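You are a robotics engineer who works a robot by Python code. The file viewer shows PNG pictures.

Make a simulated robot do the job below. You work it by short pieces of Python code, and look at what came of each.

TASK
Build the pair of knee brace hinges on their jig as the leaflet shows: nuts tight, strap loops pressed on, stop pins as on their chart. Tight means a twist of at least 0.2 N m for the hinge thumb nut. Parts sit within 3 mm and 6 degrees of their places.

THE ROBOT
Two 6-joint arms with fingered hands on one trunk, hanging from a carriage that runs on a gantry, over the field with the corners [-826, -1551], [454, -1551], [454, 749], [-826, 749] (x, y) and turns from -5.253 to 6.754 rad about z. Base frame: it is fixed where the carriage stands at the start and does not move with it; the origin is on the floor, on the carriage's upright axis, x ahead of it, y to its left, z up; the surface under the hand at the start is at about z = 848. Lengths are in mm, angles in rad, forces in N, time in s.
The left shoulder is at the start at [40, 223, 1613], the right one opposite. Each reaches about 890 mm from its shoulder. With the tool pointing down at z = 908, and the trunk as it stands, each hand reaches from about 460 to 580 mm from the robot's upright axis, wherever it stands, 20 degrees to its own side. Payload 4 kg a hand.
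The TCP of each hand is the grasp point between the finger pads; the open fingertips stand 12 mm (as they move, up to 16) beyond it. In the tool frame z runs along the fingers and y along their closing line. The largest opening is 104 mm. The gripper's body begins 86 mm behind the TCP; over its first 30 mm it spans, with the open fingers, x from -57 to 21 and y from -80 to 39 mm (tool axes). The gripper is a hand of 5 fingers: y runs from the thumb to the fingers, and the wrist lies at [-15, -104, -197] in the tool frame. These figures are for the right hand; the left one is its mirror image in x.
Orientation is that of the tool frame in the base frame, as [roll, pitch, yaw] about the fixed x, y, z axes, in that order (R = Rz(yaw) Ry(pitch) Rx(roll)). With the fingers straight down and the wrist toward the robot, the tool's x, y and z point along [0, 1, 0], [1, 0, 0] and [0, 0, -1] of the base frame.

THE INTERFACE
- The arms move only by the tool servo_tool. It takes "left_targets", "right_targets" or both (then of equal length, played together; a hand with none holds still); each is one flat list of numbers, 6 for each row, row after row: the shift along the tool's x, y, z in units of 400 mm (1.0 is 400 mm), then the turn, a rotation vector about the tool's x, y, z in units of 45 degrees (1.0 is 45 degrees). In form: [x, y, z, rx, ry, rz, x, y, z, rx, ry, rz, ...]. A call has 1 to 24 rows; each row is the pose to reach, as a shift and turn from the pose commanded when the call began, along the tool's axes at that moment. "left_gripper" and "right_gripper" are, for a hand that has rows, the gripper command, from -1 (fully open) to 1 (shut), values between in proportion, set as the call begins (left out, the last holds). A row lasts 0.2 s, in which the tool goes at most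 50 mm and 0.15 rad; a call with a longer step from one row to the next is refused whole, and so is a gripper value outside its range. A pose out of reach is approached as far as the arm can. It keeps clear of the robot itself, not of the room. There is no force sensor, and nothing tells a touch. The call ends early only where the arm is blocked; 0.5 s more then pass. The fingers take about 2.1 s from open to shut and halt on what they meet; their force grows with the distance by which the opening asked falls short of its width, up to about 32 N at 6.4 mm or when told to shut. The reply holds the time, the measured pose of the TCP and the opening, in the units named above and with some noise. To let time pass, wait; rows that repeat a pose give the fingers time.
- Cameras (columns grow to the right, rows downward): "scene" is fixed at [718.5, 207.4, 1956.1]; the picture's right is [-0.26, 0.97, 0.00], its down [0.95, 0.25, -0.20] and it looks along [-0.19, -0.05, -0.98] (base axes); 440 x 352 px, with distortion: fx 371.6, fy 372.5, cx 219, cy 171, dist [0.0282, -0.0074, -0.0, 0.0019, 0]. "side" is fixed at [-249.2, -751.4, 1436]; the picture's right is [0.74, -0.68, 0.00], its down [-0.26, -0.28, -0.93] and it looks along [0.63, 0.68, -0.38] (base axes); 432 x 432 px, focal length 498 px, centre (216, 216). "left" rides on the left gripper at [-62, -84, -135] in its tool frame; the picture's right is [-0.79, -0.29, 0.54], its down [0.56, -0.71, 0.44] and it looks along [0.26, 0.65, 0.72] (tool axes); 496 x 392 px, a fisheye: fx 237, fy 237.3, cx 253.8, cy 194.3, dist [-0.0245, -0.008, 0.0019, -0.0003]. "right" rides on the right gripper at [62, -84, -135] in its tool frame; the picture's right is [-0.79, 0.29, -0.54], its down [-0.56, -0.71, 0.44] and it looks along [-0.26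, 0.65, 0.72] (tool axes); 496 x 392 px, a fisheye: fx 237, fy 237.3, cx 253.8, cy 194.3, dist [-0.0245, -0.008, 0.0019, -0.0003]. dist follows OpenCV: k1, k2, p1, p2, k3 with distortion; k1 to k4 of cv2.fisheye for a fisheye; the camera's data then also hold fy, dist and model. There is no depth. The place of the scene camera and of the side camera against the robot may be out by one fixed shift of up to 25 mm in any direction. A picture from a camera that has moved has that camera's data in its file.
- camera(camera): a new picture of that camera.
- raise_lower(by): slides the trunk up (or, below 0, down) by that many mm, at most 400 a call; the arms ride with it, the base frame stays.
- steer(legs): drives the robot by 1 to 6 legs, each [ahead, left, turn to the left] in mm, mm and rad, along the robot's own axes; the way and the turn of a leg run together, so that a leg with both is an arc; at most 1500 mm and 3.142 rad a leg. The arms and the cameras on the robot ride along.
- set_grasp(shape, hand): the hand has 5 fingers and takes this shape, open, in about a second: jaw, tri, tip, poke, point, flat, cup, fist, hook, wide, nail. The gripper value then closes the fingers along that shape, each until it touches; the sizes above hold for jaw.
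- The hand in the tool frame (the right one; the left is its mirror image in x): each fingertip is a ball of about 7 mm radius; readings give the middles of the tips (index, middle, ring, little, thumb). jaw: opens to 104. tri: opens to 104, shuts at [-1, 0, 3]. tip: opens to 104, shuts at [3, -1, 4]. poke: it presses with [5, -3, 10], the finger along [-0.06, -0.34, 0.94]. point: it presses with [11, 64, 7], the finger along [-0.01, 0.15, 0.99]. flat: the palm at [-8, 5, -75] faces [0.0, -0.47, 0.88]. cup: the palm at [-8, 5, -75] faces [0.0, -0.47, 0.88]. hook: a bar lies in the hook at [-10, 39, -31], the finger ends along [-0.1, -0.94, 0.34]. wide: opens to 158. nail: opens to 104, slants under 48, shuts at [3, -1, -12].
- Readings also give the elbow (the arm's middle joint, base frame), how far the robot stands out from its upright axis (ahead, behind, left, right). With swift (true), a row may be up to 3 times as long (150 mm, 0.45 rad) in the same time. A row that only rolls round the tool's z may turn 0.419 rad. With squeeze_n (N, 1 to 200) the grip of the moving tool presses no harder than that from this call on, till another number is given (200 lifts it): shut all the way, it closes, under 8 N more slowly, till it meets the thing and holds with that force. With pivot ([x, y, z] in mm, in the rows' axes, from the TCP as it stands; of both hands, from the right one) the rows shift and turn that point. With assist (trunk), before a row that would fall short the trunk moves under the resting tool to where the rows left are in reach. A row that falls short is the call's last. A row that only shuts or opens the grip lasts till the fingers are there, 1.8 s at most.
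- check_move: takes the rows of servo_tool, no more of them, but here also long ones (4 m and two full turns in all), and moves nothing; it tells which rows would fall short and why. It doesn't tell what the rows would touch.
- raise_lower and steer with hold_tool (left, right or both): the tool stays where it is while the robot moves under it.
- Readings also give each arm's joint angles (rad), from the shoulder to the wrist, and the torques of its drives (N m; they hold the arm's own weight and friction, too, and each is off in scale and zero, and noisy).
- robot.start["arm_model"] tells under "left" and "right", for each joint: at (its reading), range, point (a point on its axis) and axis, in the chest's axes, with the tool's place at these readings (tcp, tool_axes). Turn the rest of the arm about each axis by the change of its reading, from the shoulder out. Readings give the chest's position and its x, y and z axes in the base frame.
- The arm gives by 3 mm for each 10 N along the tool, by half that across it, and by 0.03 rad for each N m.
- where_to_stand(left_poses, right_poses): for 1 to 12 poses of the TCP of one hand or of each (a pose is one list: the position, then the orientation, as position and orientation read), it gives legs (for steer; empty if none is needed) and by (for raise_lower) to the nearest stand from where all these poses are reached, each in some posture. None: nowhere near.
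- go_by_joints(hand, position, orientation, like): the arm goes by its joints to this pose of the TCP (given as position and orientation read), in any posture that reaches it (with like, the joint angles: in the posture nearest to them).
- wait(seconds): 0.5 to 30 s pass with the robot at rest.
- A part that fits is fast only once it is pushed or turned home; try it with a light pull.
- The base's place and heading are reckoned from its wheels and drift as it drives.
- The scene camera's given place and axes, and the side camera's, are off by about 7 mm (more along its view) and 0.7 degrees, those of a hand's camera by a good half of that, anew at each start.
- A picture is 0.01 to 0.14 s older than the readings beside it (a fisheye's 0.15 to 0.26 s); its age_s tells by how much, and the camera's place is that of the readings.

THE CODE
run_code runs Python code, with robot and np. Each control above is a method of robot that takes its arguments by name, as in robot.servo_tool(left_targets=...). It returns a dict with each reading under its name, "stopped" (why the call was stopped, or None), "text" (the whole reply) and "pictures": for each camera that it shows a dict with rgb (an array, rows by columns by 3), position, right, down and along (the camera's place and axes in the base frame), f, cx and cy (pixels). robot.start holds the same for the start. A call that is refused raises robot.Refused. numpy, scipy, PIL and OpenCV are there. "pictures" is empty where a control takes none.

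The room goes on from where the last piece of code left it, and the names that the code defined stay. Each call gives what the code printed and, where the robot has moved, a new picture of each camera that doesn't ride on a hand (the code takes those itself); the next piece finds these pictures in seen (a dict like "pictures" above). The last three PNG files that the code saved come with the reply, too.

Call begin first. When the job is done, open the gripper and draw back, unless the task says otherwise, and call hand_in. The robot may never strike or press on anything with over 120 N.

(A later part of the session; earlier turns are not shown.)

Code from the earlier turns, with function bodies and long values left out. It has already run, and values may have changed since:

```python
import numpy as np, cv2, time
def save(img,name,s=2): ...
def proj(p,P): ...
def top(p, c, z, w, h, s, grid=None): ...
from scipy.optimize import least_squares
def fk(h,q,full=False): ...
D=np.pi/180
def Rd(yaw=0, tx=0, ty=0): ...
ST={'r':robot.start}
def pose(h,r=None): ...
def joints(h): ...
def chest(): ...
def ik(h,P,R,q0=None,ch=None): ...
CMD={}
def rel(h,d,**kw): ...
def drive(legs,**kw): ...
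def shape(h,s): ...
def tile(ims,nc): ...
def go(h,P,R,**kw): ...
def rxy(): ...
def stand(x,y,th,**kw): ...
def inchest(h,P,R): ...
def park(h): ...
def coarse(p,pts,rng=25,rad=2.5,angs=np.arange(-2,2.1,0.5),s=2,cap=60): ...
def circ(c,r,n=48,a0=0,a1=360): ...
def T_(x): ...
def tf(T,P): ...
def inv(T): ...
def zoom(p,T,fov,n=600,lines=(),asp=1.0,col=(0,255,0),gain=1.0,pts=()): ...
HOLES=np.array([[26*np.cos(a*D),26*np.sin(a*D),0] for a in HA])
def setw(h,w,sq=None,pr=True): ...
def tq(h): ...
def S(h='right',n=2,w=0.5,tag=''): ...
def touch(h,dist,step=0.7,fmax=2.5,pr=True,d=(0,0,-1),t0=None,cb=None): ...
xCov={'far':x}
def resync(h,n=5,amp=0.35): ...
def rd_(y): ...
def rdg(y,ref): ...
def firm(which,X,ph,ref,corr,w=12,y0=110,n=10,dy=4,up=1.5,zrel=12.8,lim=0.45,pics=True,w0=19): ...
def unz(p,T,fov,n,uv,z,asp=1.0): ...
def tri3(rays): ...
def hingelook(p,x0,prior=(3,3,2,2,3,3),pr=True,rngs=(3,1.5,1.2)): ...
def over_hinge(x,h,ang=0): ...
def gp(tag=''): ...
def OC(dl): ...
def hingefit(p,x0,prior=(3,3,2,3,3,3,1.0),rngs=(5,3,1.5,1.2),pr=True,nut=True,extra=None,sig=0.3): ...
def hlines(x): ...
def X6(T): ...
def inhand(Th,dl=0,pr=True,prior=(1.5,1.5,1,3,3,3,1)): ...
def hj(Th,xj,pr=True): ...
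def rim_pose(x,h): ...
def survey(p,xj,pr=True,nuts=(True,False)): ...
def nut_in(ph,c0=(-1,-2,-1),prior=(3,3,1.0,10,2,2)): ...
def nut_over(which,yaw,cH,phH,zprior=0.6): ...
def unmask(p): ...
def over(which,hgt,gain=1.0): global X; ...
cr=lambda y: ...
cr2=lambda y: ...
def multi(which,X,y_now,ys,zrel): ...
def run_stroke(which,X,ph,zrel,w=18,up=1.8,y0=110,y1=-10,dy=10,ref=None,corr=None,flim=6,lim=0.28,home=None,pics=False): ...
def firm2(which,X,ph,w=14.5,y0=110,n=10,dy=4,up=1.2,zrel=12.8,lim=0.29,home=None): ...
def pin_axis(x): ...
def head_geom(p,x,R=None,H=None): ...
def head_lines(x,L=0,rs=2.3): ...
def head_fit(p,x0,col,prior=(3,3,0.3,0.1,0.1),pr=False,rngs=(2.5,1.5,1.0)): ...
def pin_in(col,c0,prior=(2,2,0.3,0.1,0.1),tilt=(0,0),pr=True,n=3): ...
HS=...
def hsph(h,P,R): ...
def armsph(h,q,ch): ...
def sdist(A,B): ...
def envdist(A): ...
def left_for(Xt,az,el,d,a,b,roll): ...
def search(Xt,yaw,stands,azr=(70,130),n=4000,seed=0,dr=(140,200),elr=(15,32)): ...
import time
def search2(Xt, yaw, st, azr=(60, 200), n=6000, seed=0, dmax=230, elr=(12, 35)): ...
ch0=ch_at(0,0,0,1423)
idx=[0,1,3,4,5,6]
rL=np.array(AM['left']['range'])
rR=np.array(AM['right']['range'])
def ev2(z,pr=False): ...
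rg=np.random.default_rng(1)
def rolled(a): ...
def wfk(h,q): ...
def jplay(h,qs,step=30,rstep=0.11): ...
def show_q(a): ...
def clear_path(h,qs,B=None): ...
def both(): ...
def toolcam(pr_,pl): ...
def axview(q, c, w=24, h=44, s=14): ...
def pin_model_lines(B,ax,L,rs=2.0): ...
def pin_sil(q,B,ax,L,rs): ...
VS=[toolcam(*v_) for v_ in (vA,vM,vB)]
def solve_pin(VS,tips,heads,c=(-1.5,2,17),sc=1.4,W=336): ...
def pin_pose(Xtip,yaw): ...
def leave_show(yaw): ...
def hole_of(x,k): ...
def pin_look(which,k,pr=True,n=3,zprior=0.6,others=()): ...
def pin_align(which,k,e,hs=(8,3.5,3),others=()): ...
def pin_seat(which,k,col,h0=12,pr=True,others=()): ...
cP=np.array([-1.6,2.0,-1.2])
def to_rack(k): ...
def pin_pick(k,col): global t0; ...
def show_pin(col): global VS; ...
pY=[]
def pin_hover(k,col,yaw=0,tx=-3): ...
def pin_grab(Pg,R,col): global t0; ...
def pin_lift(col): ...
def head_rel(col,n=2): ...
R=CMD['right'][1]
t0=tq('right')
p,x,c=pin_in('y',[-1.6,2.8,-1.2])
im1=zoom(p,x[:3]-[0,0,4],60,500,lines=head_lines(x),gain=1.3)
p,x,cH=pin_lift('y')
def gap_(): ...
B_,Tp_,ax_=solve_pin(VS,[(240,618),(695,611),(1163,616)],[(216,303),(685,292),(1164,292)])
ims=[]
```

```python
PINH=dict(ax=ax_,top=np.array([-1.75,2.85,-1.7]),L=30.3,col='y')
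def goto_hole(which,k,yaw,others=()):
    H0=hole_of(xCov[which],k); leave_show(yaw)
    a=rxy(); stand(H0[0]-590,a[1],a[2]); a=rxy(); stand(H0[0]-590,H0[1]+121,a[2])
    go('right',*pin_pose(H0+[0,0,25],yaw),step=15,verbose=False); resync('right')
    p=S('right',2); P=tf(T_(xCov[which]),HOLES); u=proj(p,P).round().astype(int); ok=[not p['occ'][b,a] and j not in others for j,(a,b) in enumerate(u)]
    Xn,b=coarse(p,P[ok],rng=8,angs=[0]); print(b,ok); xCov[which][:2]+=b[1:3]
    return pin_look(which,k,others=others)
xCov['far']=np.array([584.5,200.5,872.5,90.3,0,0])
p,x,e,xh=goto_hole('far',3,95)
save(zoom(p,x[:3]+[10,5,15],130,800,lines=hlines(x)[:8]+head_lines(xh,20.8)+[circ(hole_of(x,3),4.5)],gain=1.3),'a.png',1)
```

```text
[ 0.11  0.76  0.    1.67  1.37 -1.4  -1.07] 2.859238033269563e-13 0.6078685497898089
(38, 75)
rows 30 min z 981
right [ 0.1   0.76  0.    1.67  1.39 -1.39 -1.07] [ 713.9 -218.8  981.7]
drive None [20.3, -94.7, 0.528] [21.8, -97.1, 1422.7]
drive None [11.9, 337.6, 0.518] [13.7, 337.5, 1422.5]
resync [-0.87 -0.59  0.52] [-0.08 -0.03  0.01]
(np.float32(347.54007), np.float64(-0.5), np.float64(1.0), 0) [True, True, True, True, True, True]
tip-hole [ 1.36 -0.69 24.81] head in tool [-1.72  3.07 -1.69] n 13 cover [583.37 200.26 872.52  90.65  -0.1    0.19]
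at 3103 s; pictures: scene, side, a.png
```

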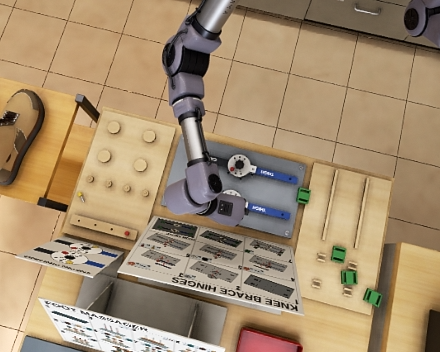

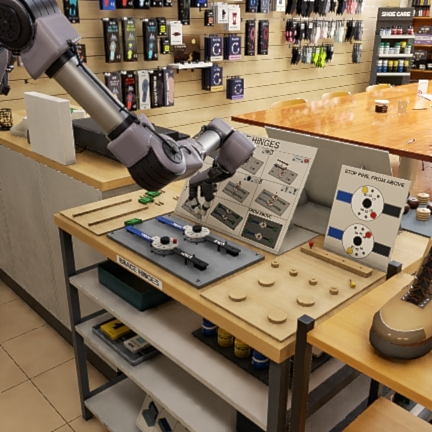

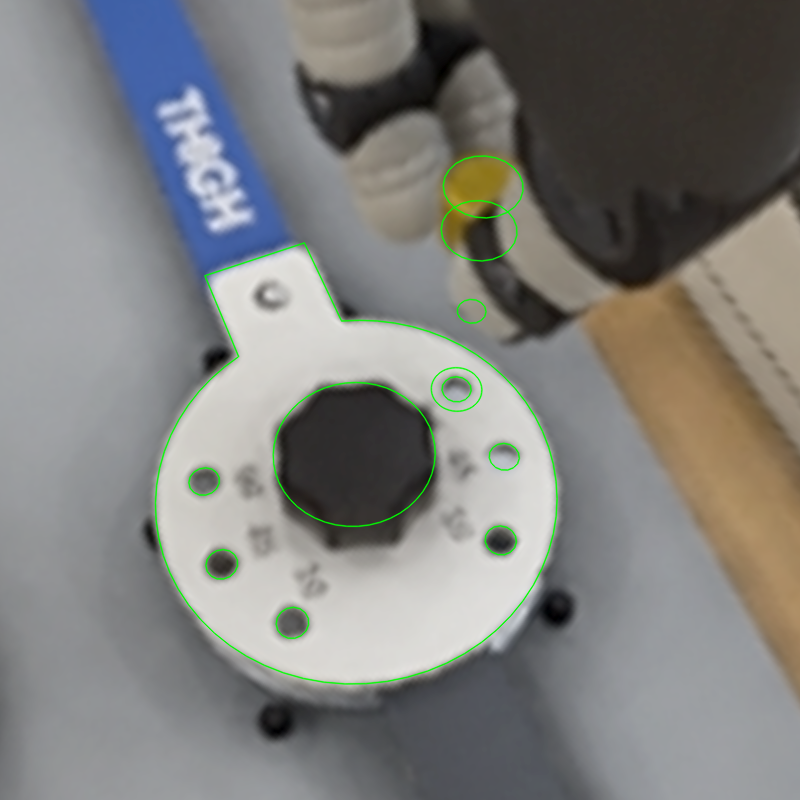

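```python
def pin_insert(which,k,e,others=()):
    global t0
    p,x,e,xh=pin_align(which,k,e,others=others)
    for j in range(2):
        if np.hypot(*e[:2])<0.9: break
        rel('right',[-0.6*e[0],-0.6*e[1],0],verbose=False); p,x,e,xh=pin_look(which,k,others=others)
    rel('right',[-0.5*e[0],-0.5*e[1],0],verbose=False); t0=tq('right')
    hit=touch('right',e[2]+7,0.6,2.2); gp(); p,x,e,xh=pin_look(which,k,others=others); c=tf(inv(p['T']),xh[:3])
    if e[2]>-5 or np.linalg.norm(c-PINH['top'])>1.2 or gap_()<19: print('NOT IN'); return p,x,e,xh,False
    rel('right',[-0.5*e[0],-0.5*e[1],0],verbose=False); hit=touch('right',14+e[2],0.6,2.2); gp(); p,x,e,xh=pin_look(which,k,others=others); c=tf(inv(p['T']),xh[:3])
    if e[2]>-10.5 or np.linalg.norm(c-PINH['top'])>1.5: print('NOT DEEP'); return p,x,e,xh,False
    setw('right',16,sq=200,pr=False); gp(); rel('right',[0,0,28],step=4,verbose=False); setw('right',30,pr=False); rel('right',-22*CMD['right'][1][:,0],step=8,verbose=False)
    p,x,xh=pin_seat(which,k,PINH['col'],others=others); return p,x,e,xh,True
p,x,e,xh,ok=pin_insert('far',3,e)
ps_=robot.camera(camera='side')['pictures']['side']
save(tile([zoom(p,x[:3]+[0,0,10],110,600,lines=head_lines(xh),gain=1.3),zoom(ps_,x[:3]+[0,0,10],130,600)],2),'a.png',1)
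```

```text
tip-hole [-0.31 -0.09  8.66] head in tool [-1.99  3.17 -1.69] n 15 cover [583.96 201.24 872.28  90.62  -0.29  -0.11]
tip-hole [-0.63  0.82  3.04] head in tool [-1.68  2.75 -1.7 ] n 14 cover [584.27 200.8  872.58  90.52  -0.16  -0.19]
tip-hole [0.53 0.06 2.94] head in tool [-1.76  2.93 -1.7 ] n 13 cover [584.44 201.06 872.81  90.61  -0.28  -0.13]
touch 903.9:0.9 903.3:0.4 902.7:-0.1 902.1:2.0 901.5:1.7 900.9:0.3 900.3:1.6 899.7:0.4 899.1:1.3 898.5:0.1 897.9:1.3 897.3:0.2 896.7:-0.4 896.1:-1.6 895.5:0.5 894.9:1.6 894.3:-0.0 F [ 0.31 -0.11 -0.03] read [605.2 209.3 892.5] 
 gap 20.0 w 5.2 [6.0, 9.1, 3.9, -10.2, 9.5, 4.3, 0.1, -10.7, 2.8] F [ 0.3 -0.4  0.4]
tip-hole [-0.34  0.31 -7.94] head in tool [-1.47  2.33 -1.72] n 12 cover [583.75 200.67 872.41  90.6   -0.18  -0.19]
touch 893.7:0.5 893.1:1.2 892.5:-0.4 891.9:0.6 891.3:-0.8 890.7:0.9 890.1:-0.2 889.5:0.5 888.9:-0.4 888.3:0.5 F [-0.34 -0.21  0.52] read [605.2 208.4 888.4] 
 gap 20.0 w 5.2 [6.0, 9.1, 3.9, -10.2, 9.5, 4.3, 0.1, -10.7, 2.8] F [ 0.1 -0.6  1.6]
tip-hole [ -0.31  -0.53 -13.87] head in tool [-1.5   2.34 -1.72] n 12 cover [584.33 200.64 873.11  90.53  -0.31  -0.22]
 gap 30.9 w 15.8 [7.2, 15.5, 4.0, -10.2, 15.0, 4.2, -0.4, -15.6, 2.8] F [ 0.1 -0.5  0.9]
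head above hole [-0.04 -0.03 10.38] score 0.18 n 24 cover [584.78 201.29 872.37  90.55  -0.02   0.32]
at 3128 s; pictures: scene, side, a.png
```

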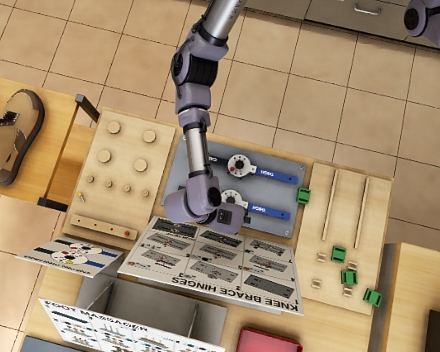

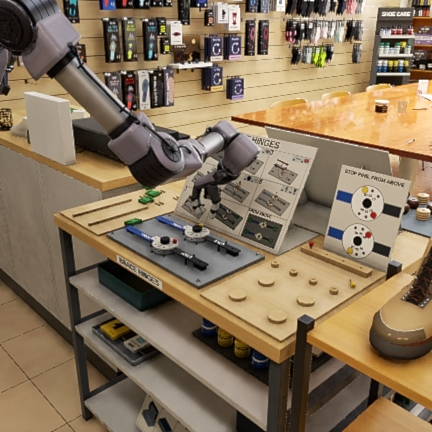

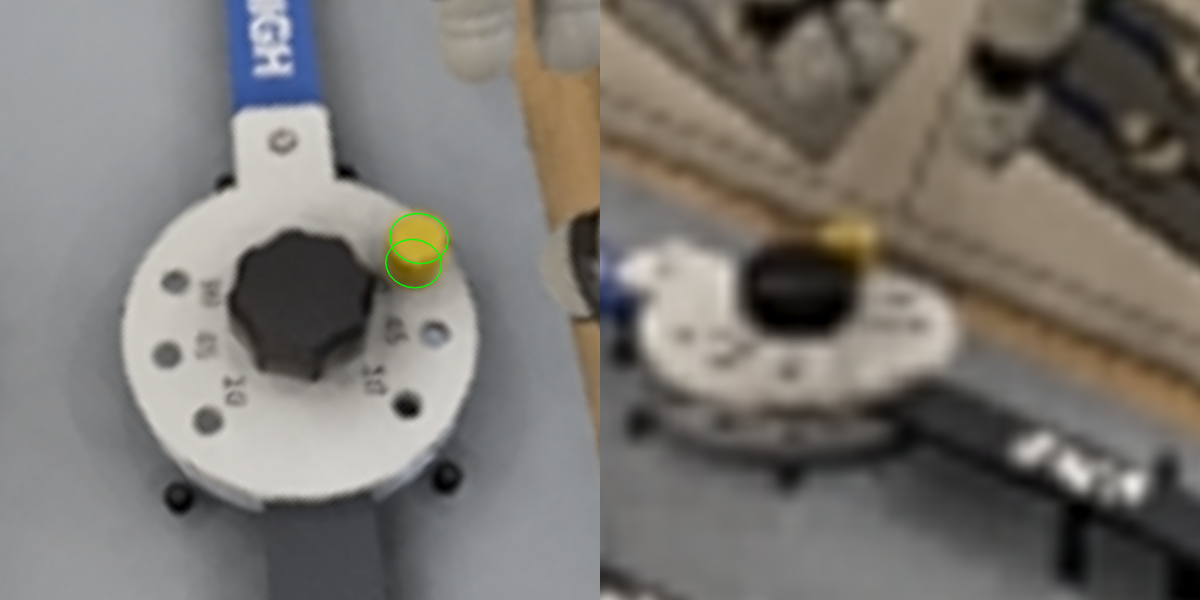

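```python
def pin_grab(Pg,R,col):
    global t0
    setw('right',26,pr=False); go('right',Pg+[0,0,4],R,step=3,verbose=False); touch('right',4,0.8,3.0); t0=tq('right')
    p,x,c=head_rel(col); d=c-cP-[0,0,-0.2]; assert np.linalg.norm(d)<3.5
    rel('right',R@d*0.7,verbose=False)
    for w in (13,8,3): setw('right',w,sq=4,pr=False)
    gp(); p,x,c=pin_in(col,[-1.6,2.8,-1.2]); return p,x,c
rel('right',[-25,0,10],verbose=False); to_rack(0)
p,x,Pg,R=pin_hover(0,'r'); p,x,cH=pin_grab(Pg,R,'r'); im1=zoom(p,x[:3]-[0,0,4],60,500,lines=head_lines(x),gain=1.3)
if gap_()>19.3 and abs(cH[0]+1.6)<1.2 and abs(cH[1]-2.8)<1.2:
    p,x,cH=pin_lift('r'); save(tile([im1,zoom(p,x[:3]-[0,0,4],60,500,lines=head_lines(x),gain=1.3)],2),'b.png',1)
    if gap_()>19.3 and abs(cH[0]+1.6)<1.2: show_pin('r')
else: save(im1,'b.png',1)
```

```text
drive None [14.5, 51.2, 0.515] [14.1, 50.8, 1422.5]
drive None [121.3, 49.2, 0.511] [124.7, 52.6, 1424.9]
resync [-0.14 -0.65  0.91] [ 0.1  -0.01 -0.02]
first [749.62 -66.41 878.4    0.     0.  ] 182
[749.08 -65.67 878.41] 24 [747.83 -64.87 877.18]
[749.77 -65.75 878.47] 24 [747.9  -65.78 875.62]
[749.31 -64.73 878.41] 24 [747.58 -65.59 875.94]
[748.59 -65.28 878.35] 24 [747.31 -65.79 876.62]
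touch 879.3:1.1 878.5:0.7 877.7:-0.1 876.9:0.9 876.1:0.2 F [-0.46 -0.08  0.23] read [746.9 -64.5 875.7] 
[749.38 -64.33 878.45] 17 [-1.22  1.49 -2.25] [748.01 -63.1  876.12]
[749.33 -64.41 878.42] 16 [-1.23  1.47 -2.22] [747.97 -63.18 876.13]
 gap 20.9 w 8.7 [5.9, 11.2, 3.1, -9.6, 10.8, 2.9, 0.1, -9.9, 1.9] F [ 0.3  0.2 -0.2]
head in tool [-1.41  3.1  -1.19] tilt [ 0. -0.] n 14
head in tool [-1.18  2.65 -1.19] tilt [ 0. -0.] n 12
 gap 20.5 w 7.2 [5.9, 11.2, 3.1, -10.3, 10.4, 3.7, -0.2, -9.7, 3.7] F [ 0.6  0.5 -0.6]
(39, 44)
rows 26 min z 983
right [-0.05 -0.01  0.    2.34  1.85 -1.15 -1.42] [ 453.7  242.8 1278.6]
rows 5 min z 1279
right [ 0.11  0.07  0.    2.29  1.87 -1.39 -1.73] [ 456.8  243.6 1279.5]
rows 8 min z 1279
right [ 0.3  -0.02  0.    2.36  1.67 -1.84 -2.11] [ 459.   244.  1279.9]
[[6.2, 10.5, 2.9], [-10.3, 10.4, 3.7], [-26.3, -5.2, -61.9], [-43.1, -7.8, -67.9], [0.4, -10.1, 2.6]]
at 3176 s; pictures: scene, side, b.png, a.png
```

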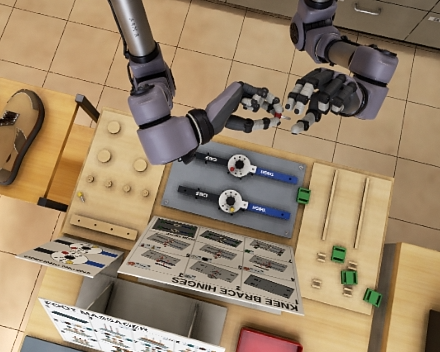

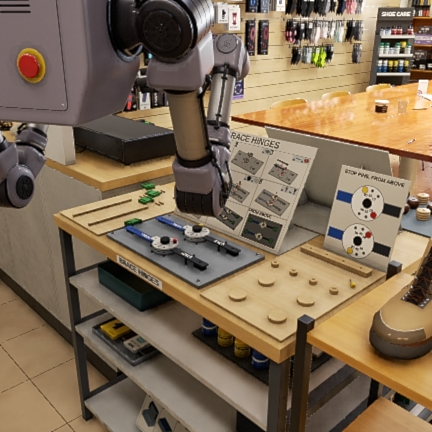

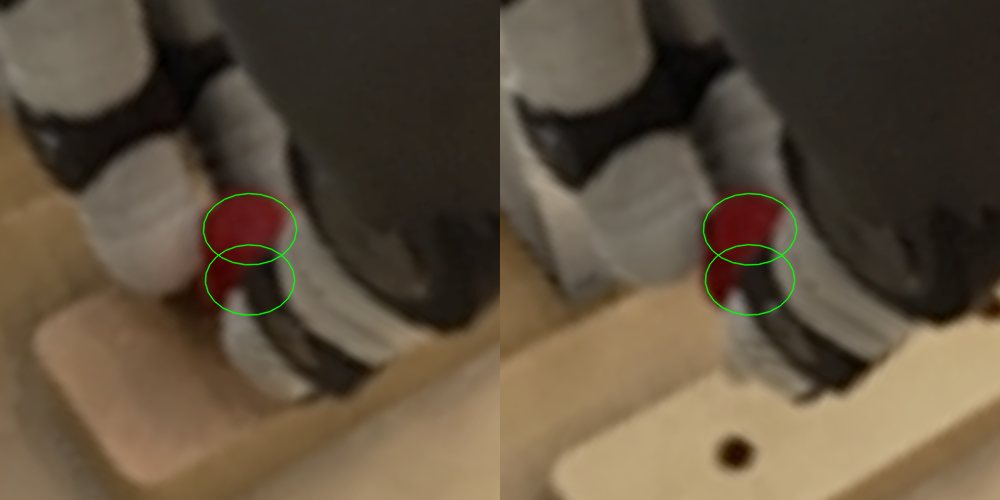

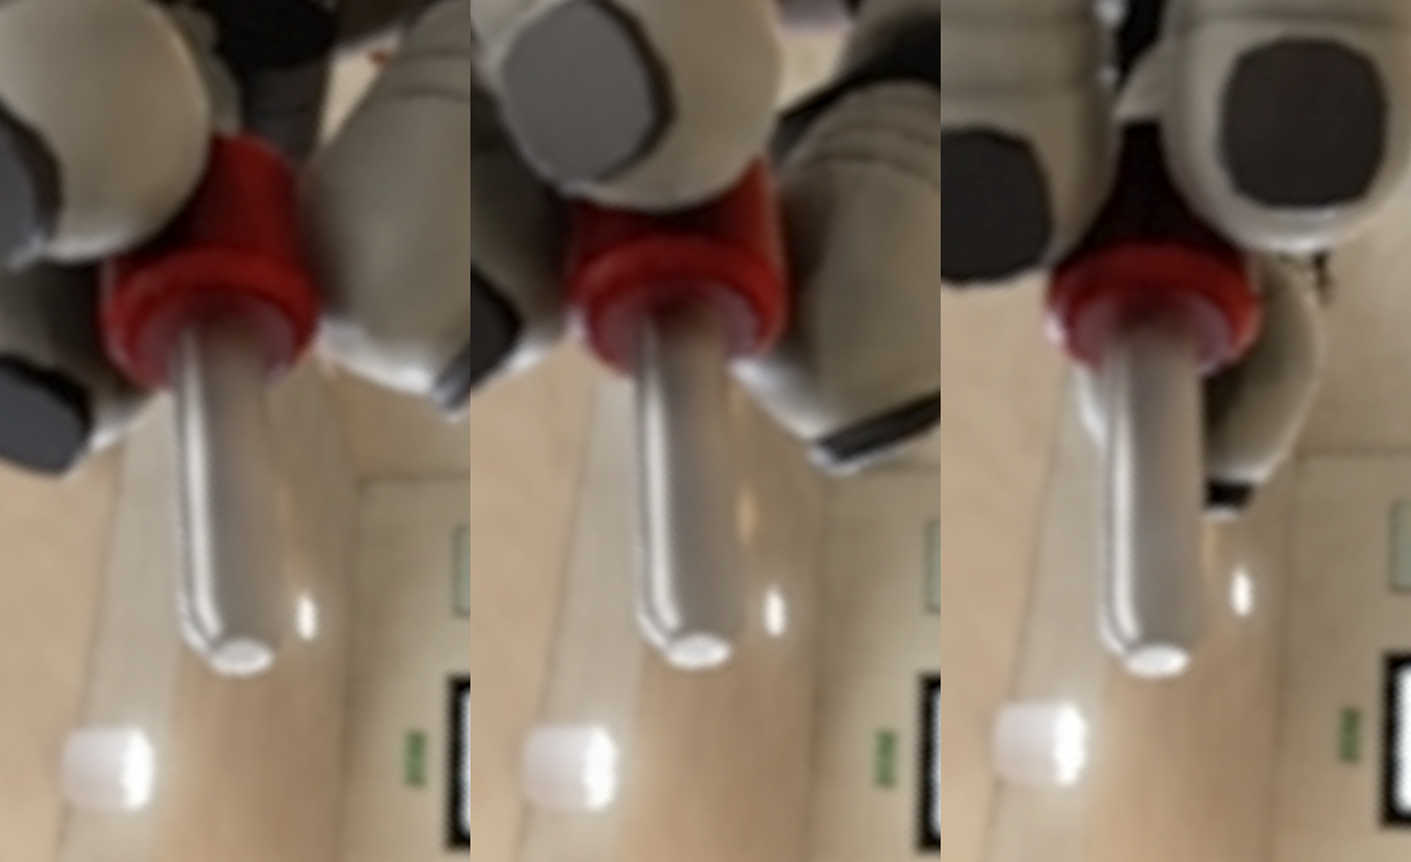

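```python
B_,Tp_,ax_=solve_pin(VS,[(241,656),(699,651),(1157,661)],[(210,322),(678,305),(1152,312)]); print(np.degrees(np.arcsin(ax_[:2])),B_-9.7*ax_)
PINH=dict(ax=ax_,top=np.array([-1.3,2.85,-1.2]),L=30.3,col='r')
p,x,e,xh=goto_hole('far',2,-60,others=(3,))
save(zoom(p,x[:3]+[-10,-5,15],130,800,lines=hlines(x)[:8]+head_lines(xh,20.8)+[circ(hole_of(x,2),4.5)],gain=1.3),'a.png',1)
```

```text
B [-2.    2.94  9.03] tip [-1.91  1.44 29.88] L 20.90 axis [ 0.01 -0.07  1.  ] res [[-0.1, -0.06, 0.31, -0.0], [0.07, -0.19, 0.41, 0.47], [-0.13, 0.25, 0.66, -0.39]]
[ 0.26 -4.11] [-2.05  3.63 -0.64]
[ 0.2   0.04  0.    1.61 -0.67 -1.75  1.42] 4.002085762565739e-11 0.191085659468369
(39, -1)
Traceback (most recent call last):
  File "code316", line 3, in <module>
    p,x,e,xh=goto_hole('far',2,-60,others=(3,))
             ~~~~~~~~~^^^^^^^^^^^^^^^^^^^^^^^^^
  File "code313", line 3, in goto_hole
    H0=hole_of(xCov[which],k); leave_show(yaw)
                               ~~~~~~~~~~^^^^^
  File "code302", line 7, in leave_show
    Bl=np.r_[hsph('left',*CMD['left']),armsph('left',joints('left'),chest())]; path=[qSR,qA,qPre,q]; c_=clear_path('right',path,Bl); print(c_); assert c_[0]>=28 and c_[1]>20
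                                                                                                                                                       ^^^^^^^^^^^^^^^^^^^^^^
AssertionError
at 3176 s; pictures: none, as the robot has not moved
```

```python
def goto_hole(which,k,yaw,others=()):
    H0=hole_of(xCov[which],k); a=rxy(); stand(H0[0]-590,a[1],a[2]); leave_show(yaw); a=rxy(); stand(H0[0]-590,H0[1]+121,a[2])
    go('right',*pin_pose(H0+[0,0,25],yaw),step=15,verbose=False); resync('right')
    p=S('right',2); P=tf(T_(xCov[which]),HOLES); u=proj(p,P).round().astype(int); ok=[not p['occ'][b,a] and j not in others for j,(a,b) in enumerate(u)]
    Xn,b=coarse(p,P[ok],rng=8,angs=[0]); print(b,ok); xCov[which][:2]+=b[1:3]
    return pin_look(which,k,others=others)
p,x,e,xh=goto_hole('far',2,-55,others=(3,))
save(zoom(p,x[:3]+[-10,-5,15],130,800,lines=hlines(x)[:8]+head_lines(xh,20.8)+[circ(hole_of(x,2),4.5)],gain=1.3),'a.png',1)
```

```text
drive None [-20.2, 52.1, 0.512] [-22.7, 52.4, 1422.0]
[ 0.17  0.05  0.    1.65 -0.66 -1.71  1.35] 5.373244798035946e-13 0.19642269261479092
(37, 35)
rows 46 min z 941
right [ 0.18  0.04  0.    1.64 -0.66 -1.71  1.35] [566.2 -74.4 981.7]
drive None [-27.0, 295.3, 0.521] [-27.8, 302.7, 1422.6]
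resync [-0.29  1.18 -0.77] [-0.1  -0.03 -0.27]
(np.float32(300.0), np.float64(2.0), np.float64(-2.5), 0) [True, True, True, False, True, True]
tip-hole [-1.74  2.22 23.93] head in tool [-0.52  2.7  -1.21] n 14 cover [585.45 200.24 873.14  90.61   0.32  -0.57]
at 3197 s; pictures: scene, side, a.png
```

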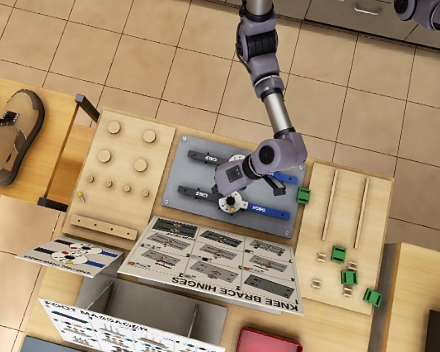

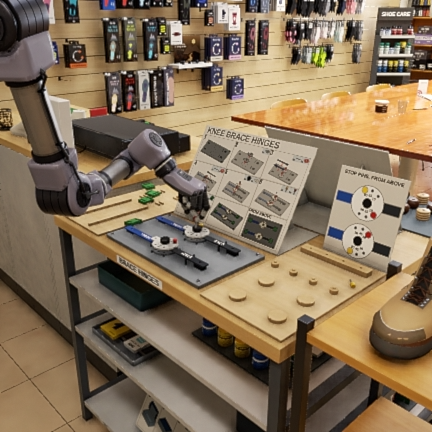

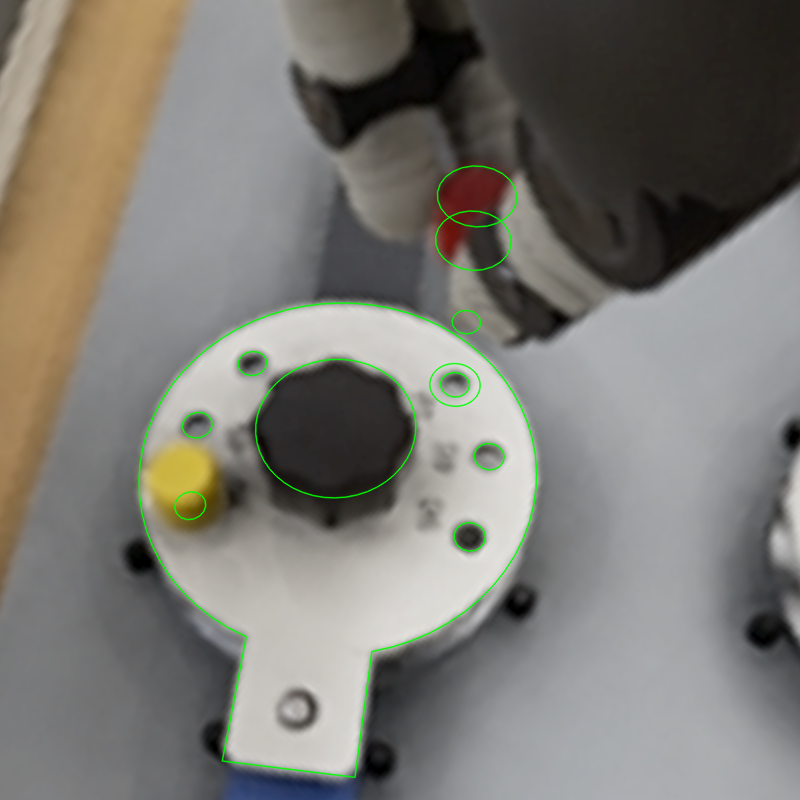

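```python
PINH['top']=np.array([-1.15,2.8,-1.2])
p,x,e,xh,ok=pin_insert('far',2,e,others=(3,))
ps_=robot.camera(camera='side')['pictures']['side']
save(tile([zoom(p,x[:3]+[0,0,10],110,600,lines=head_lines(xh),gain=1.3),zoom(ps_,x[:3]+[0,0,10],130,600)],2),'a.png',1)
```

```text
tip-hole [ 0.61 -0.06  7.44] head in tool [-0.45  2.71 -1.21] n 14 cover [585.3  200.18 872.68  90.61   0.59  -0.46]
tip-hole [-0.49 -0.39  4.25] head in tool [-0.43  2.49 -1.22] n 14 cover [584.73 200.31 872.52  90.61   0.64  -0.48]
tip-hole [-0.6   0.77  2.84] head in tool [-0.54  2.53 -1.22] n 14 cover [584.86 201.21 872.59  90.63   0.56  -0.51]
tip-hole [-0.37 -0.34  2.71] head in tool [-0.43  2.56 -1.22] n 14 cover [584.41 201.04 872.16  90.56   0.54  -0.09]
touch 903.9:-0.1 903.3:-0.1 902.7:-0.7 902.1:-1.0 901.5:0.1 900.9:-0.4 900.3:0.7 899.7:-1.0 899.1:0.1 898.5:1.1 897.9:-0.3 897.3:-0.8 896.7:0.2 896.1:0.5 895.5:-0.0 894.9:0.7 F [-0.83  0.2   0.72] read [567.3 183.4 896.5] 
 gap 16.2 w 4.8 [5.2, 9.2, 3.8, -9.5, 9.5, 3.4, 0.3, -6.9, 3.5] F [-0.8 -0.2  0.5]
tip-hole [ 0.63 -0.34 -6.16] head in tool [-0.79  2.59 -1.21] n 11 cover [584.74 200.17 873.34  90.63   0.67  -0.39]
NOT IN
at 3210 s; pictures: scene, side, a.png
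```

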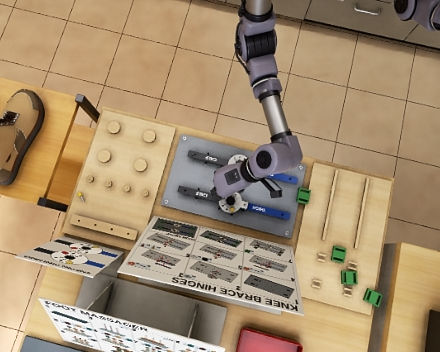

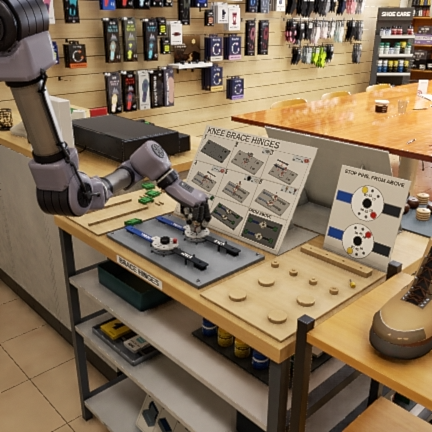

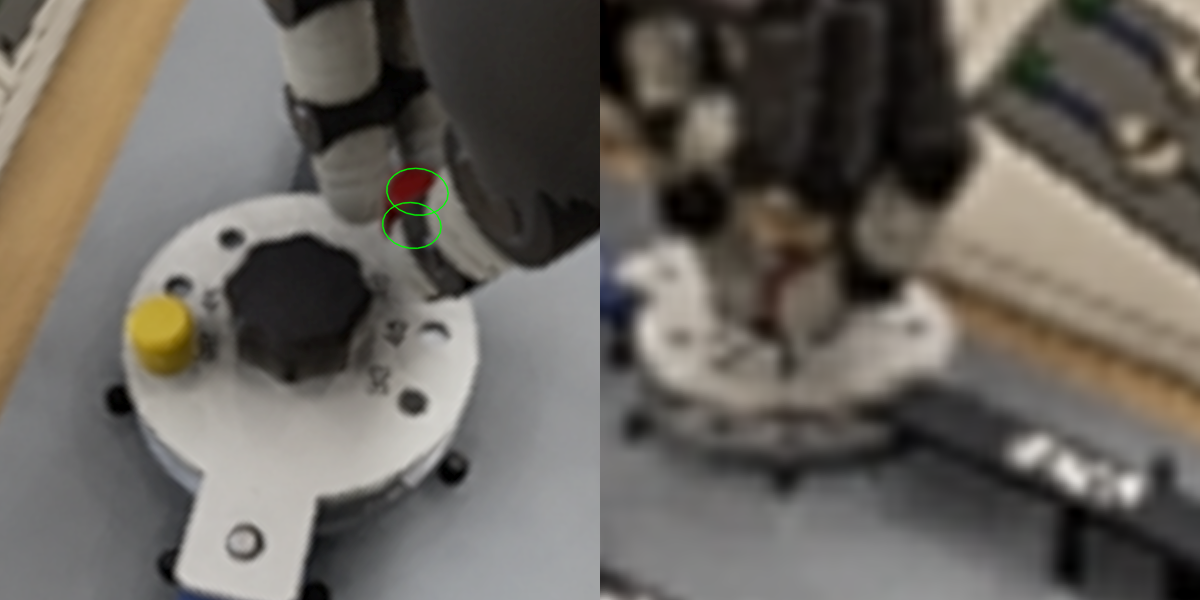

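```python
rel('right',[-0.5*e[0],-0.5*e[1],0],verbose=False); hit=touch('right',13.5+e[2],0.8,2.2); gp(); p,x,e,xh=pin_look('far',2,others=(3,)); c=tf(inv(p['T']),xh[:3])
im1=zoom(p,x[:3]+[0,0,10],110,500,lines=head_lines(xh),gain=1.3); ims=[im1]
if e[2]<-10.5 and np.linalg.norm(c-PINH['top'])<1.8:
    setw('right',16,sq=200,pr=False); gp(); rel('right',[0,0,28],step=4,verbose=False); setw('right',30,pr=False); rel('right',-22*CMD['right'][1][:,0],step=8,verbose=False)
    p,x,xh=pin_seat('far',2,'r',others=(3,)); ims.append(zoom(p,x[:3]+[0,0,10],110,500,lines=head_lines(xh),gain=1.3))
ps_=robot.camera(camera='side')['pictures']['side']
save(tile(ims+[zoom(ps_,x[:3]+[0,0,10],130,500)],3),'a.png',1)
```

```text
touch 894.1:0.4 893.3:-0.4 892.5:-0.8 891.7:-1.3 890.9:-0.7 890.1:0.9 889.3:-0.8 888.5:-0.6 887.7:0.8 F [-0.23  0.36  0.8 ] read [567.5 183.6 888. ] 
 gap 16.1 w 4.6 [5.2, 9.2, 3.8, -9.8, 9.3, 3.4, 0.3, -6.9, 3.5] F [-0.6 -0.2  0.7]
tip-hole [  0.24  -0.14 -13.56] head in tool [-0.72  2.61 -1.21] n 12 cover [584.89 200.64 872.61  90.64   0.77  -0.18]
 gap 30.2 w 16.3 [6.5, 14.8, 3.6, -9.6, 15.3, 4.3, 0.0, -15.2, 2.4] F [ 0.6 -0.9 -0.7]
head above hole [ 0.29  0.1  11.87] score 0.17 n 24 cover [585.13 200.44 872.26  90.5    0.23  -0.46]
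at 3222 s; pictures: scene, side, a.png
```

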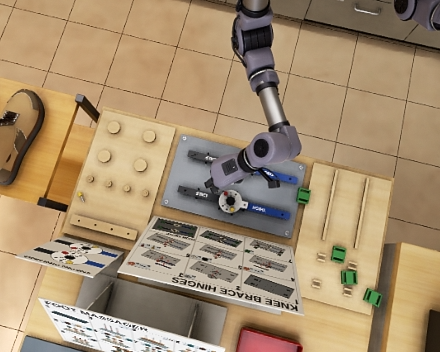

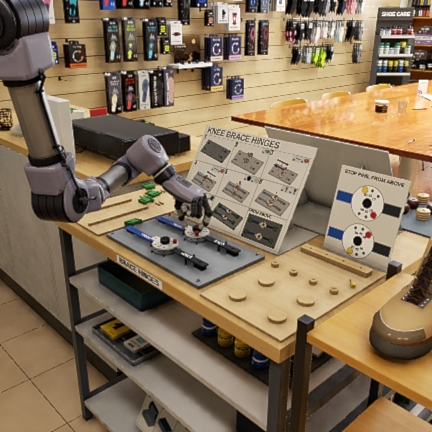

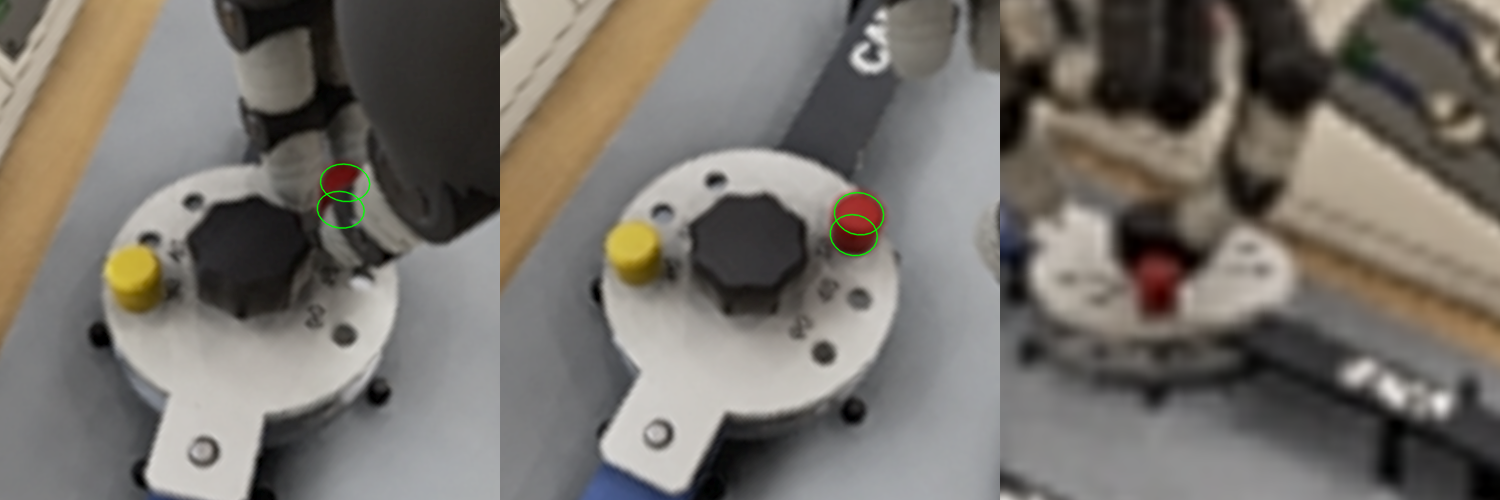

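```python
rel('right',[0,0,30],verbose=False)
ims=[zoom(q,[682,-225,851],70,450,gain=1.2) for q in pY]; save(tile(ims,3),'a.png',1)
save(top(pY[1],[690,-240],847,160,120,6,grid=20),'b.png',1)
```

```text
at 3222 s; pictures: scene, side, a.png, b.png
```

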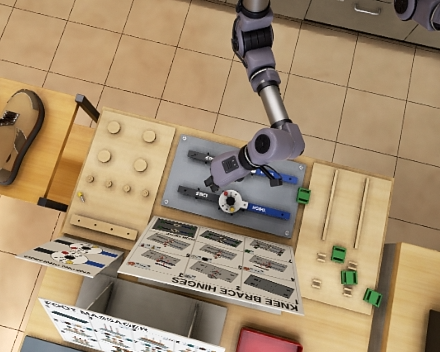

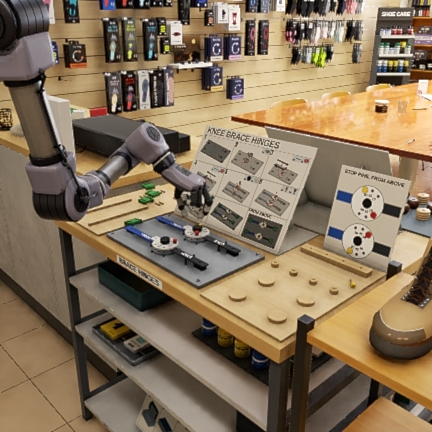

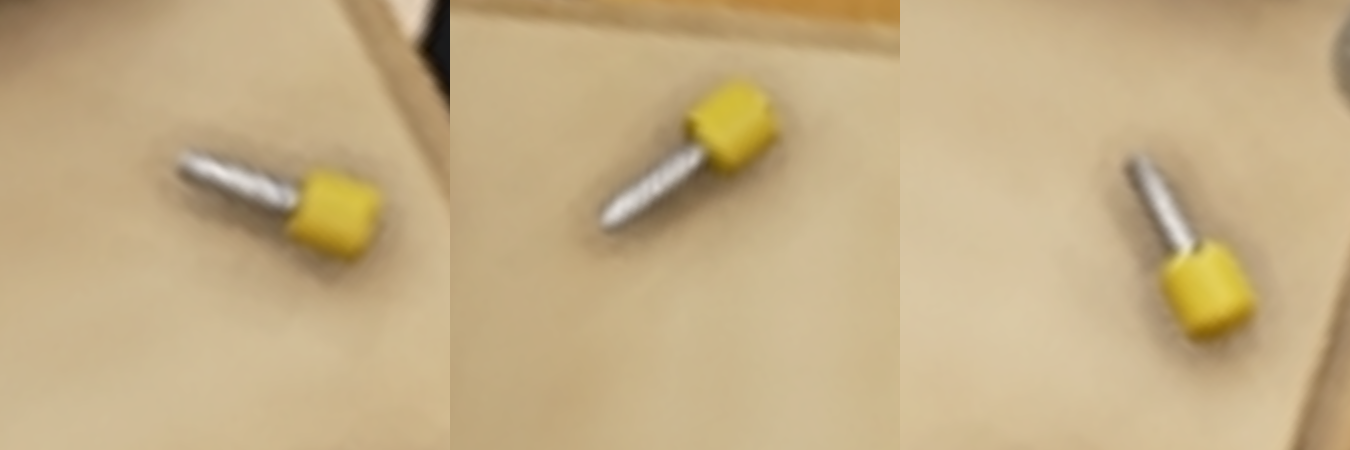

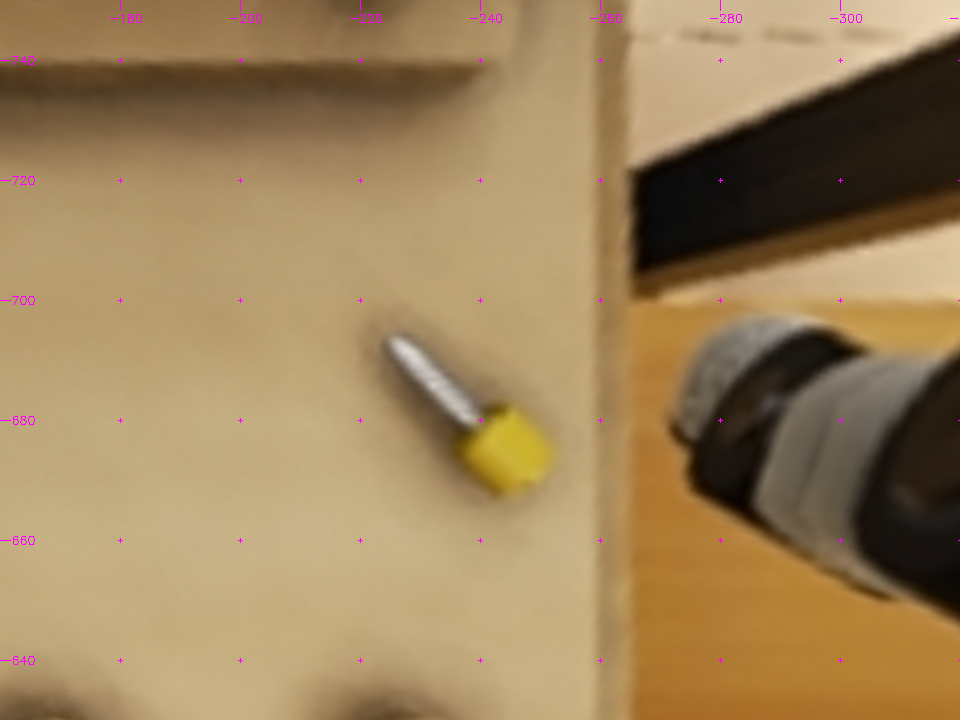

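```python
tipW,r1=tri3([unz(q,[682,-225,851],70,450,u,0) for q,u in zip(pY,[(181,162),(154,226),(235,156)])]); hdW,r2=tri3([unz(q,[682,-225,851],70,450,u,0) for q,u in zip(pY,[(335,215),(283,125),(310,290)])])
d_=tipW-hdW; print(tipW,r1,hdW,r2,np.linalg.norm(d_),np.degrees(np.arctan2(d_[1],d_[0])),np.degrees(np.arcsin(d_[2]/np.linalg.norm(d_))))
HS2=HS.copy()
def ev3(z):
    ql=np.zeros(7); ql[idx]=z[:6]; qr=np.zeros(7); qr[idx]=z[6:]
    Pl,Rl=fk('left',ql); Pr,Rr=fk('right',qr); Pl=Pl+ch0[0]; Pr=Pr+ch0[0]
    top_l=Pl+Rl@[-4-26,-1,-5]; top_r=Pr+Rr@[-1.6,2,-1]; e=top_l-top_r; ea=Rl[:,0]-Rr[:,2]
    Bl=np.r_[hsph('left',Pl,Rl)[1:],armsph('left',ql,ch0)]; Br=np.r_[hsph('right',Pr,Rr)[1:],armsph('right',qr,ch0)]; c=sdist(Bl,Br); zmin=min((Bl[:,2]-Bl[:,3]).min(),(Br[:,2]-Br[:,3]).min())
    mar=np.r_[z-np.r_[rL[idx,0],rR[idx,0]],np.r_[rL[idx,1],rR[idx,1]]-z]
    res=np.r_[e*2,ea*300,3*max(0,18-c),0.15*max(0,top_r[2]-zmin-10),0.3*max(0,400-top_r[0]),200*np.maximum(0,0.2-mar)]
    return res,dict(c=round(c),above=round(top_r[2]-zmin),P=top_r.round(0),mar=round(mar.min(),2),e=round(np.linalg.norm(e),1),ea=round(np.linalg.norm(ea),3),roll=(Rr.T@Rl[:,2]).round(2),zr=Rr[:,2].round(2),zl=Rl[:,2].round(2)),(ql,Pl,Rl),(qr,Pr,Rr)
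lo=np.r_[rL[idx,0],rR[idx,0]]+0.02; hi=np.r_[rL[idx,1],rR[idx,1]]-0.02; out=[]; t_=time.time()
zL=np.array([0.1,0.05,2.1,1.0,-1.2,-0.5]); zR=np.array([0.1,0.07,2.1,1.5,-1.3,-1.0])
for k in range(30):
    z=np.clip(np.r_[zL,zR]+rg.normal(size=12)*([.4,.1,.3,1.0,.6,1.2]*2),lo,hi)
    s=least_squares(lambda z:ev3(z)[0],z,bounds=(lo,hi),max_nfev=60); out.append((s.cost,ev3(s.x)))
out.sort(key=lambda o:o[0])
for c_,o in out[:7]: print(round(c_),o[1],'\n   ',o[2][0].round(2),o[3][0].round(2))
print(time.time()-t_)
```

```text
[ 692.91 -222.8   853.36] [0.5, 0.3, 0.3] [ 674.86 -240.95  854.74] [0.5, 0.3, 0.3] 25.639049471394227 45.147483591776044 -3.094521110347183
264 {'c': 15, 'above': 56, 'P': array([397.,  -5., 801.]), 'mar': np.float64(0.14), 'e': np.float64(6.6), 'ea': np.float64(0.006), 'roll': array([-0.87, -0.49, -0.01]), 'zr': array([ 0.52,  0.69, -0.5 ]), 'zl': array([ 0.45, -0.72, -0.52])} 
    [ 0.1  -0.01  0.    0.65  2.33 -0.99 -2.1 ] [ 0.1  -0.    0.    0.67  2.21 -1.18 -2.42]
268 {'c': 15, 'above': 55, 'P': array([398.,  -2., 802.]), 'mar': np.float64(0.15), 'e': np.float64(6.8), 'ea': np.float64(0.006), 'roll': array([-0.85, -0.53, -0.01]), 'zr': array([ 0.51,  0.7 , -0.51]), 'zl': array([ 0.45, -0.72, -0.53])} 
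    [ 0.08 -0.    0.    0.7   2.33 -0.96 -2.08] [ 0.1  -0.    0.    0.69  2.16 -1.19 -2.42]
279 {'c': 15, 'above': 59, 'P': array([397.,  -3., 815.]), 'mar': np.float64(0.14), 'e': np.float64(6.9), 'ea': np.float64(0.006), 'roll': array([-0.83, -0.56, -0.01]), 'zr': array([ 0.53,  0.69, -0.49]), 'zl': array([ 0.46, -0.72, -0.51])} 
    [ 0.03 -0.01  0.    0.82  2.29 -0.94 -2.03] [ 0.05 -0.    0.    0.82  2.14 -1.17 -2.41]
280 {'c': 15, 'above': 59, 'P': array([397.,  -4., 816.]), 'mar': np.float64(0.14), 'e': np.float64(7.0), 'ea': np.float64(0.006), 'roll': array([-0.82, -0.57, -0.01]), 'zr': array([ 0.54,  0.68, -0.49]), 'zl': array([ 0.45, -0.73, -0.51])} 
    [ 0.03 -0.01  0.    0.83  2.27 -0.94 -2.01] [ 0.04 -0.    0.    0.84  2.15 -1.16 -2.42]
281 {'c': 15, 'above': 62, 'P': array([397.,  -4., 821.]), 'mar': np.float64(0.14), 'e': np.float64(6.9), 'ea': np.float64(0.006), 'roll': array([-0.83, -0.55, -0.01]), 'zr': array([ 0.55,  0.69, -0.48]), 'zl': array([ 0.46, -0.73, -0.5 ])} 
    [ 0.02 -0.01  0.    0.85  2.28 -0.95 -2.03] [ 0.02 -0.    0.    0.86  2.16 -1.16 -2.41]
290 {'c': 15, 'above': 66, 'P': array([397.,  -3., 833.]), 'mar': np.float64(0.15), 'e': np.float64(7.1), 'ea': np.float64(0.007), 'roll': array([-0.79, -0.61, -0.01]), 'zr': array([ 0.57,  0.69, -0.46]), 'zl': array([ 0.48, -0.73, -0.49])} 
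    [-0.02 -0.    0.    0.94  2.26 -0.93 -2.  ] [ 0.   -0.    0.    0.94  2.12 -1.18 -2.44]
293 {'c': 15, 'above': 63, 'P': array([397.,  -3., 833.]), 'mar': np.float64(0.14), 'e': np.float64(7.2), 'ea': np.float64(0.007), 'roll': array([-0.79, -0.61, -0.01]), 'zr': array([ 0.56,  0.68, -0.47]), 'zl': array([ 0.46, -0.73, -0.5 ])} 
    [-0.02 -0.01  0.    0.96  2.24 -0.92 -1.97] [-0.01 -0.    0.    0.96  2.11 -1.16 -2.41]
39.63282489776611
at 3222 s; pictures: none, as the robot has not moved
```

```python
HO=out[2][1]
go('right',np.r_[CMD['right'][0][:2],990.],CMD['right'][1],step=20,verbose=False); go('right',np.r_[CMD['right'][0][:2]-[40,30],1000.],Rd(20,-10),step=25,verbose=False); park('right')
qPL=np.array([-0.91,0.6,0,2.36,-0.37,-0.54,0.9]); Br=np.r_[hsph('right',*CMD['right']),armsph('right',joints('right'),chest())]
P,R=inchest('left',[430,380,-400],Rd(-15,0)); qW,e_,m_=ik('left',P,R,np.array([-0.1,0.3,0,1.9,0.1,-1.2,-0.4])); print(qW,e_,m_,clear_path('left',[qW],Br))
jplay('left',[qW])
a=rxy(); stand(a[0],-350,a[2]); a=rxy(); drive([[0,0,float(-30*D-a[2])]]); print(pose('left')[0],pose('right')[0])
shape('left','nail')
```

```text
right at [ 398.8  164.8 1027.8] dev [ 2.35 -1.32  0.23] rotdev(deg) [-0.22  0.03  0.04] w 30.5 t 3227.8
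[-0.21  0.76  0.    2.14  0.68 -1.14  0.13] 1.1754647364500386e-13 0.3765453866990076 (364, 107)
rows 20 min z 1022
left [-0.22  0.77  0.    2.15  0.68 -1.13  0.15] [ 152.3  844.8 1022.7]
drive None [-11.5, -356.1, 0.528] [-10.8, -357.7, 1422.8]
drive None [-12.2, -360.3, -0.54] [-11.0, -357.9, 1422.8]
[ 548.6 -246.4 1023.6] [  78.9 -794.2 1028.7]
left nail 102.6 [[-11.4, 56.8, 3.9], [9.4, -4.2, -44.5], [25.5, -6.8, -54.7], [42.2, -9.0, -61.8], [-0.2, -59.1, 1.8]]
at 3242 s; pictures: scene, side
```

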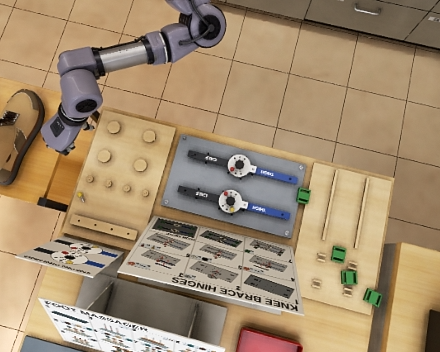

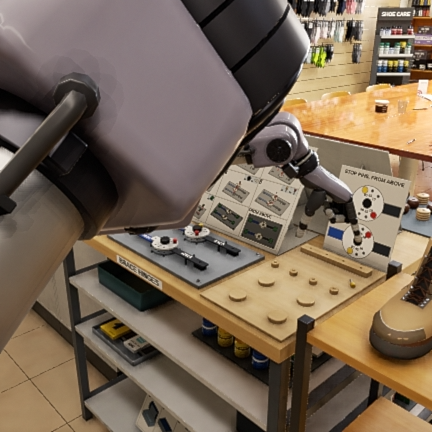

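```python
a=rxy(); stand(100,-350,a[2]); print(pose('left')[0],ST['r']['left_elbow'])
ims=[]
for w in (30,18,8,0):
    t=setw('left',w,sq=200); q=S('left',2); ims.append(zoom(q,tf(q['T'],[-3,0,-8]),70,400,gain=1.3,pts=tf(q['T'],[[-3,-1,-2.7]])))
setw('left',18)
go('left',np.array([687,-229,900.]),Rd(-45,0),step=15,verbose=False); pl=S('left',3)
save(tile(ims,4),'b.png',1); save(pl['rgb'],'a.png',2)
```

```text
drive None [101.7, -348.3, -0.533] [99.8, -348.1, 1422.3]
[ 661.4 -237.8 1023.6] [347.4, 39.7, 1175.0]
left w 30.2 idx [ -7.7  21.8 -11.6] mid [ 10.2  -3.7 -47.4] thumb [ -0.8 -23.2 -13.4]
left w 17.4 idx [ -6.6  15.  -11.8] mid [ 10.2  -3.7 -47.4] thumb [  0.2 -16.9 -12.8]
left w 7.6 idx [ -5.6  10.  -12.1] mid [ 10.2  -3.7 -47.4] thumb [ -0.8 -12.3 -13.1]
left w 0.0 idx [ -6.3  -3.9 -14.7] mid [ 10.   -4.4 -53.2] thumb [  2.8   2.3 -17. ]
left w 17.3 idx [ -6.9  15.2 -12.6] mid [ 10.1  -3.4 -48.6] thumb [  0.1 -16.6 -13. ]
at 3258 s; pictures: scene, side, b.png, a.png
```

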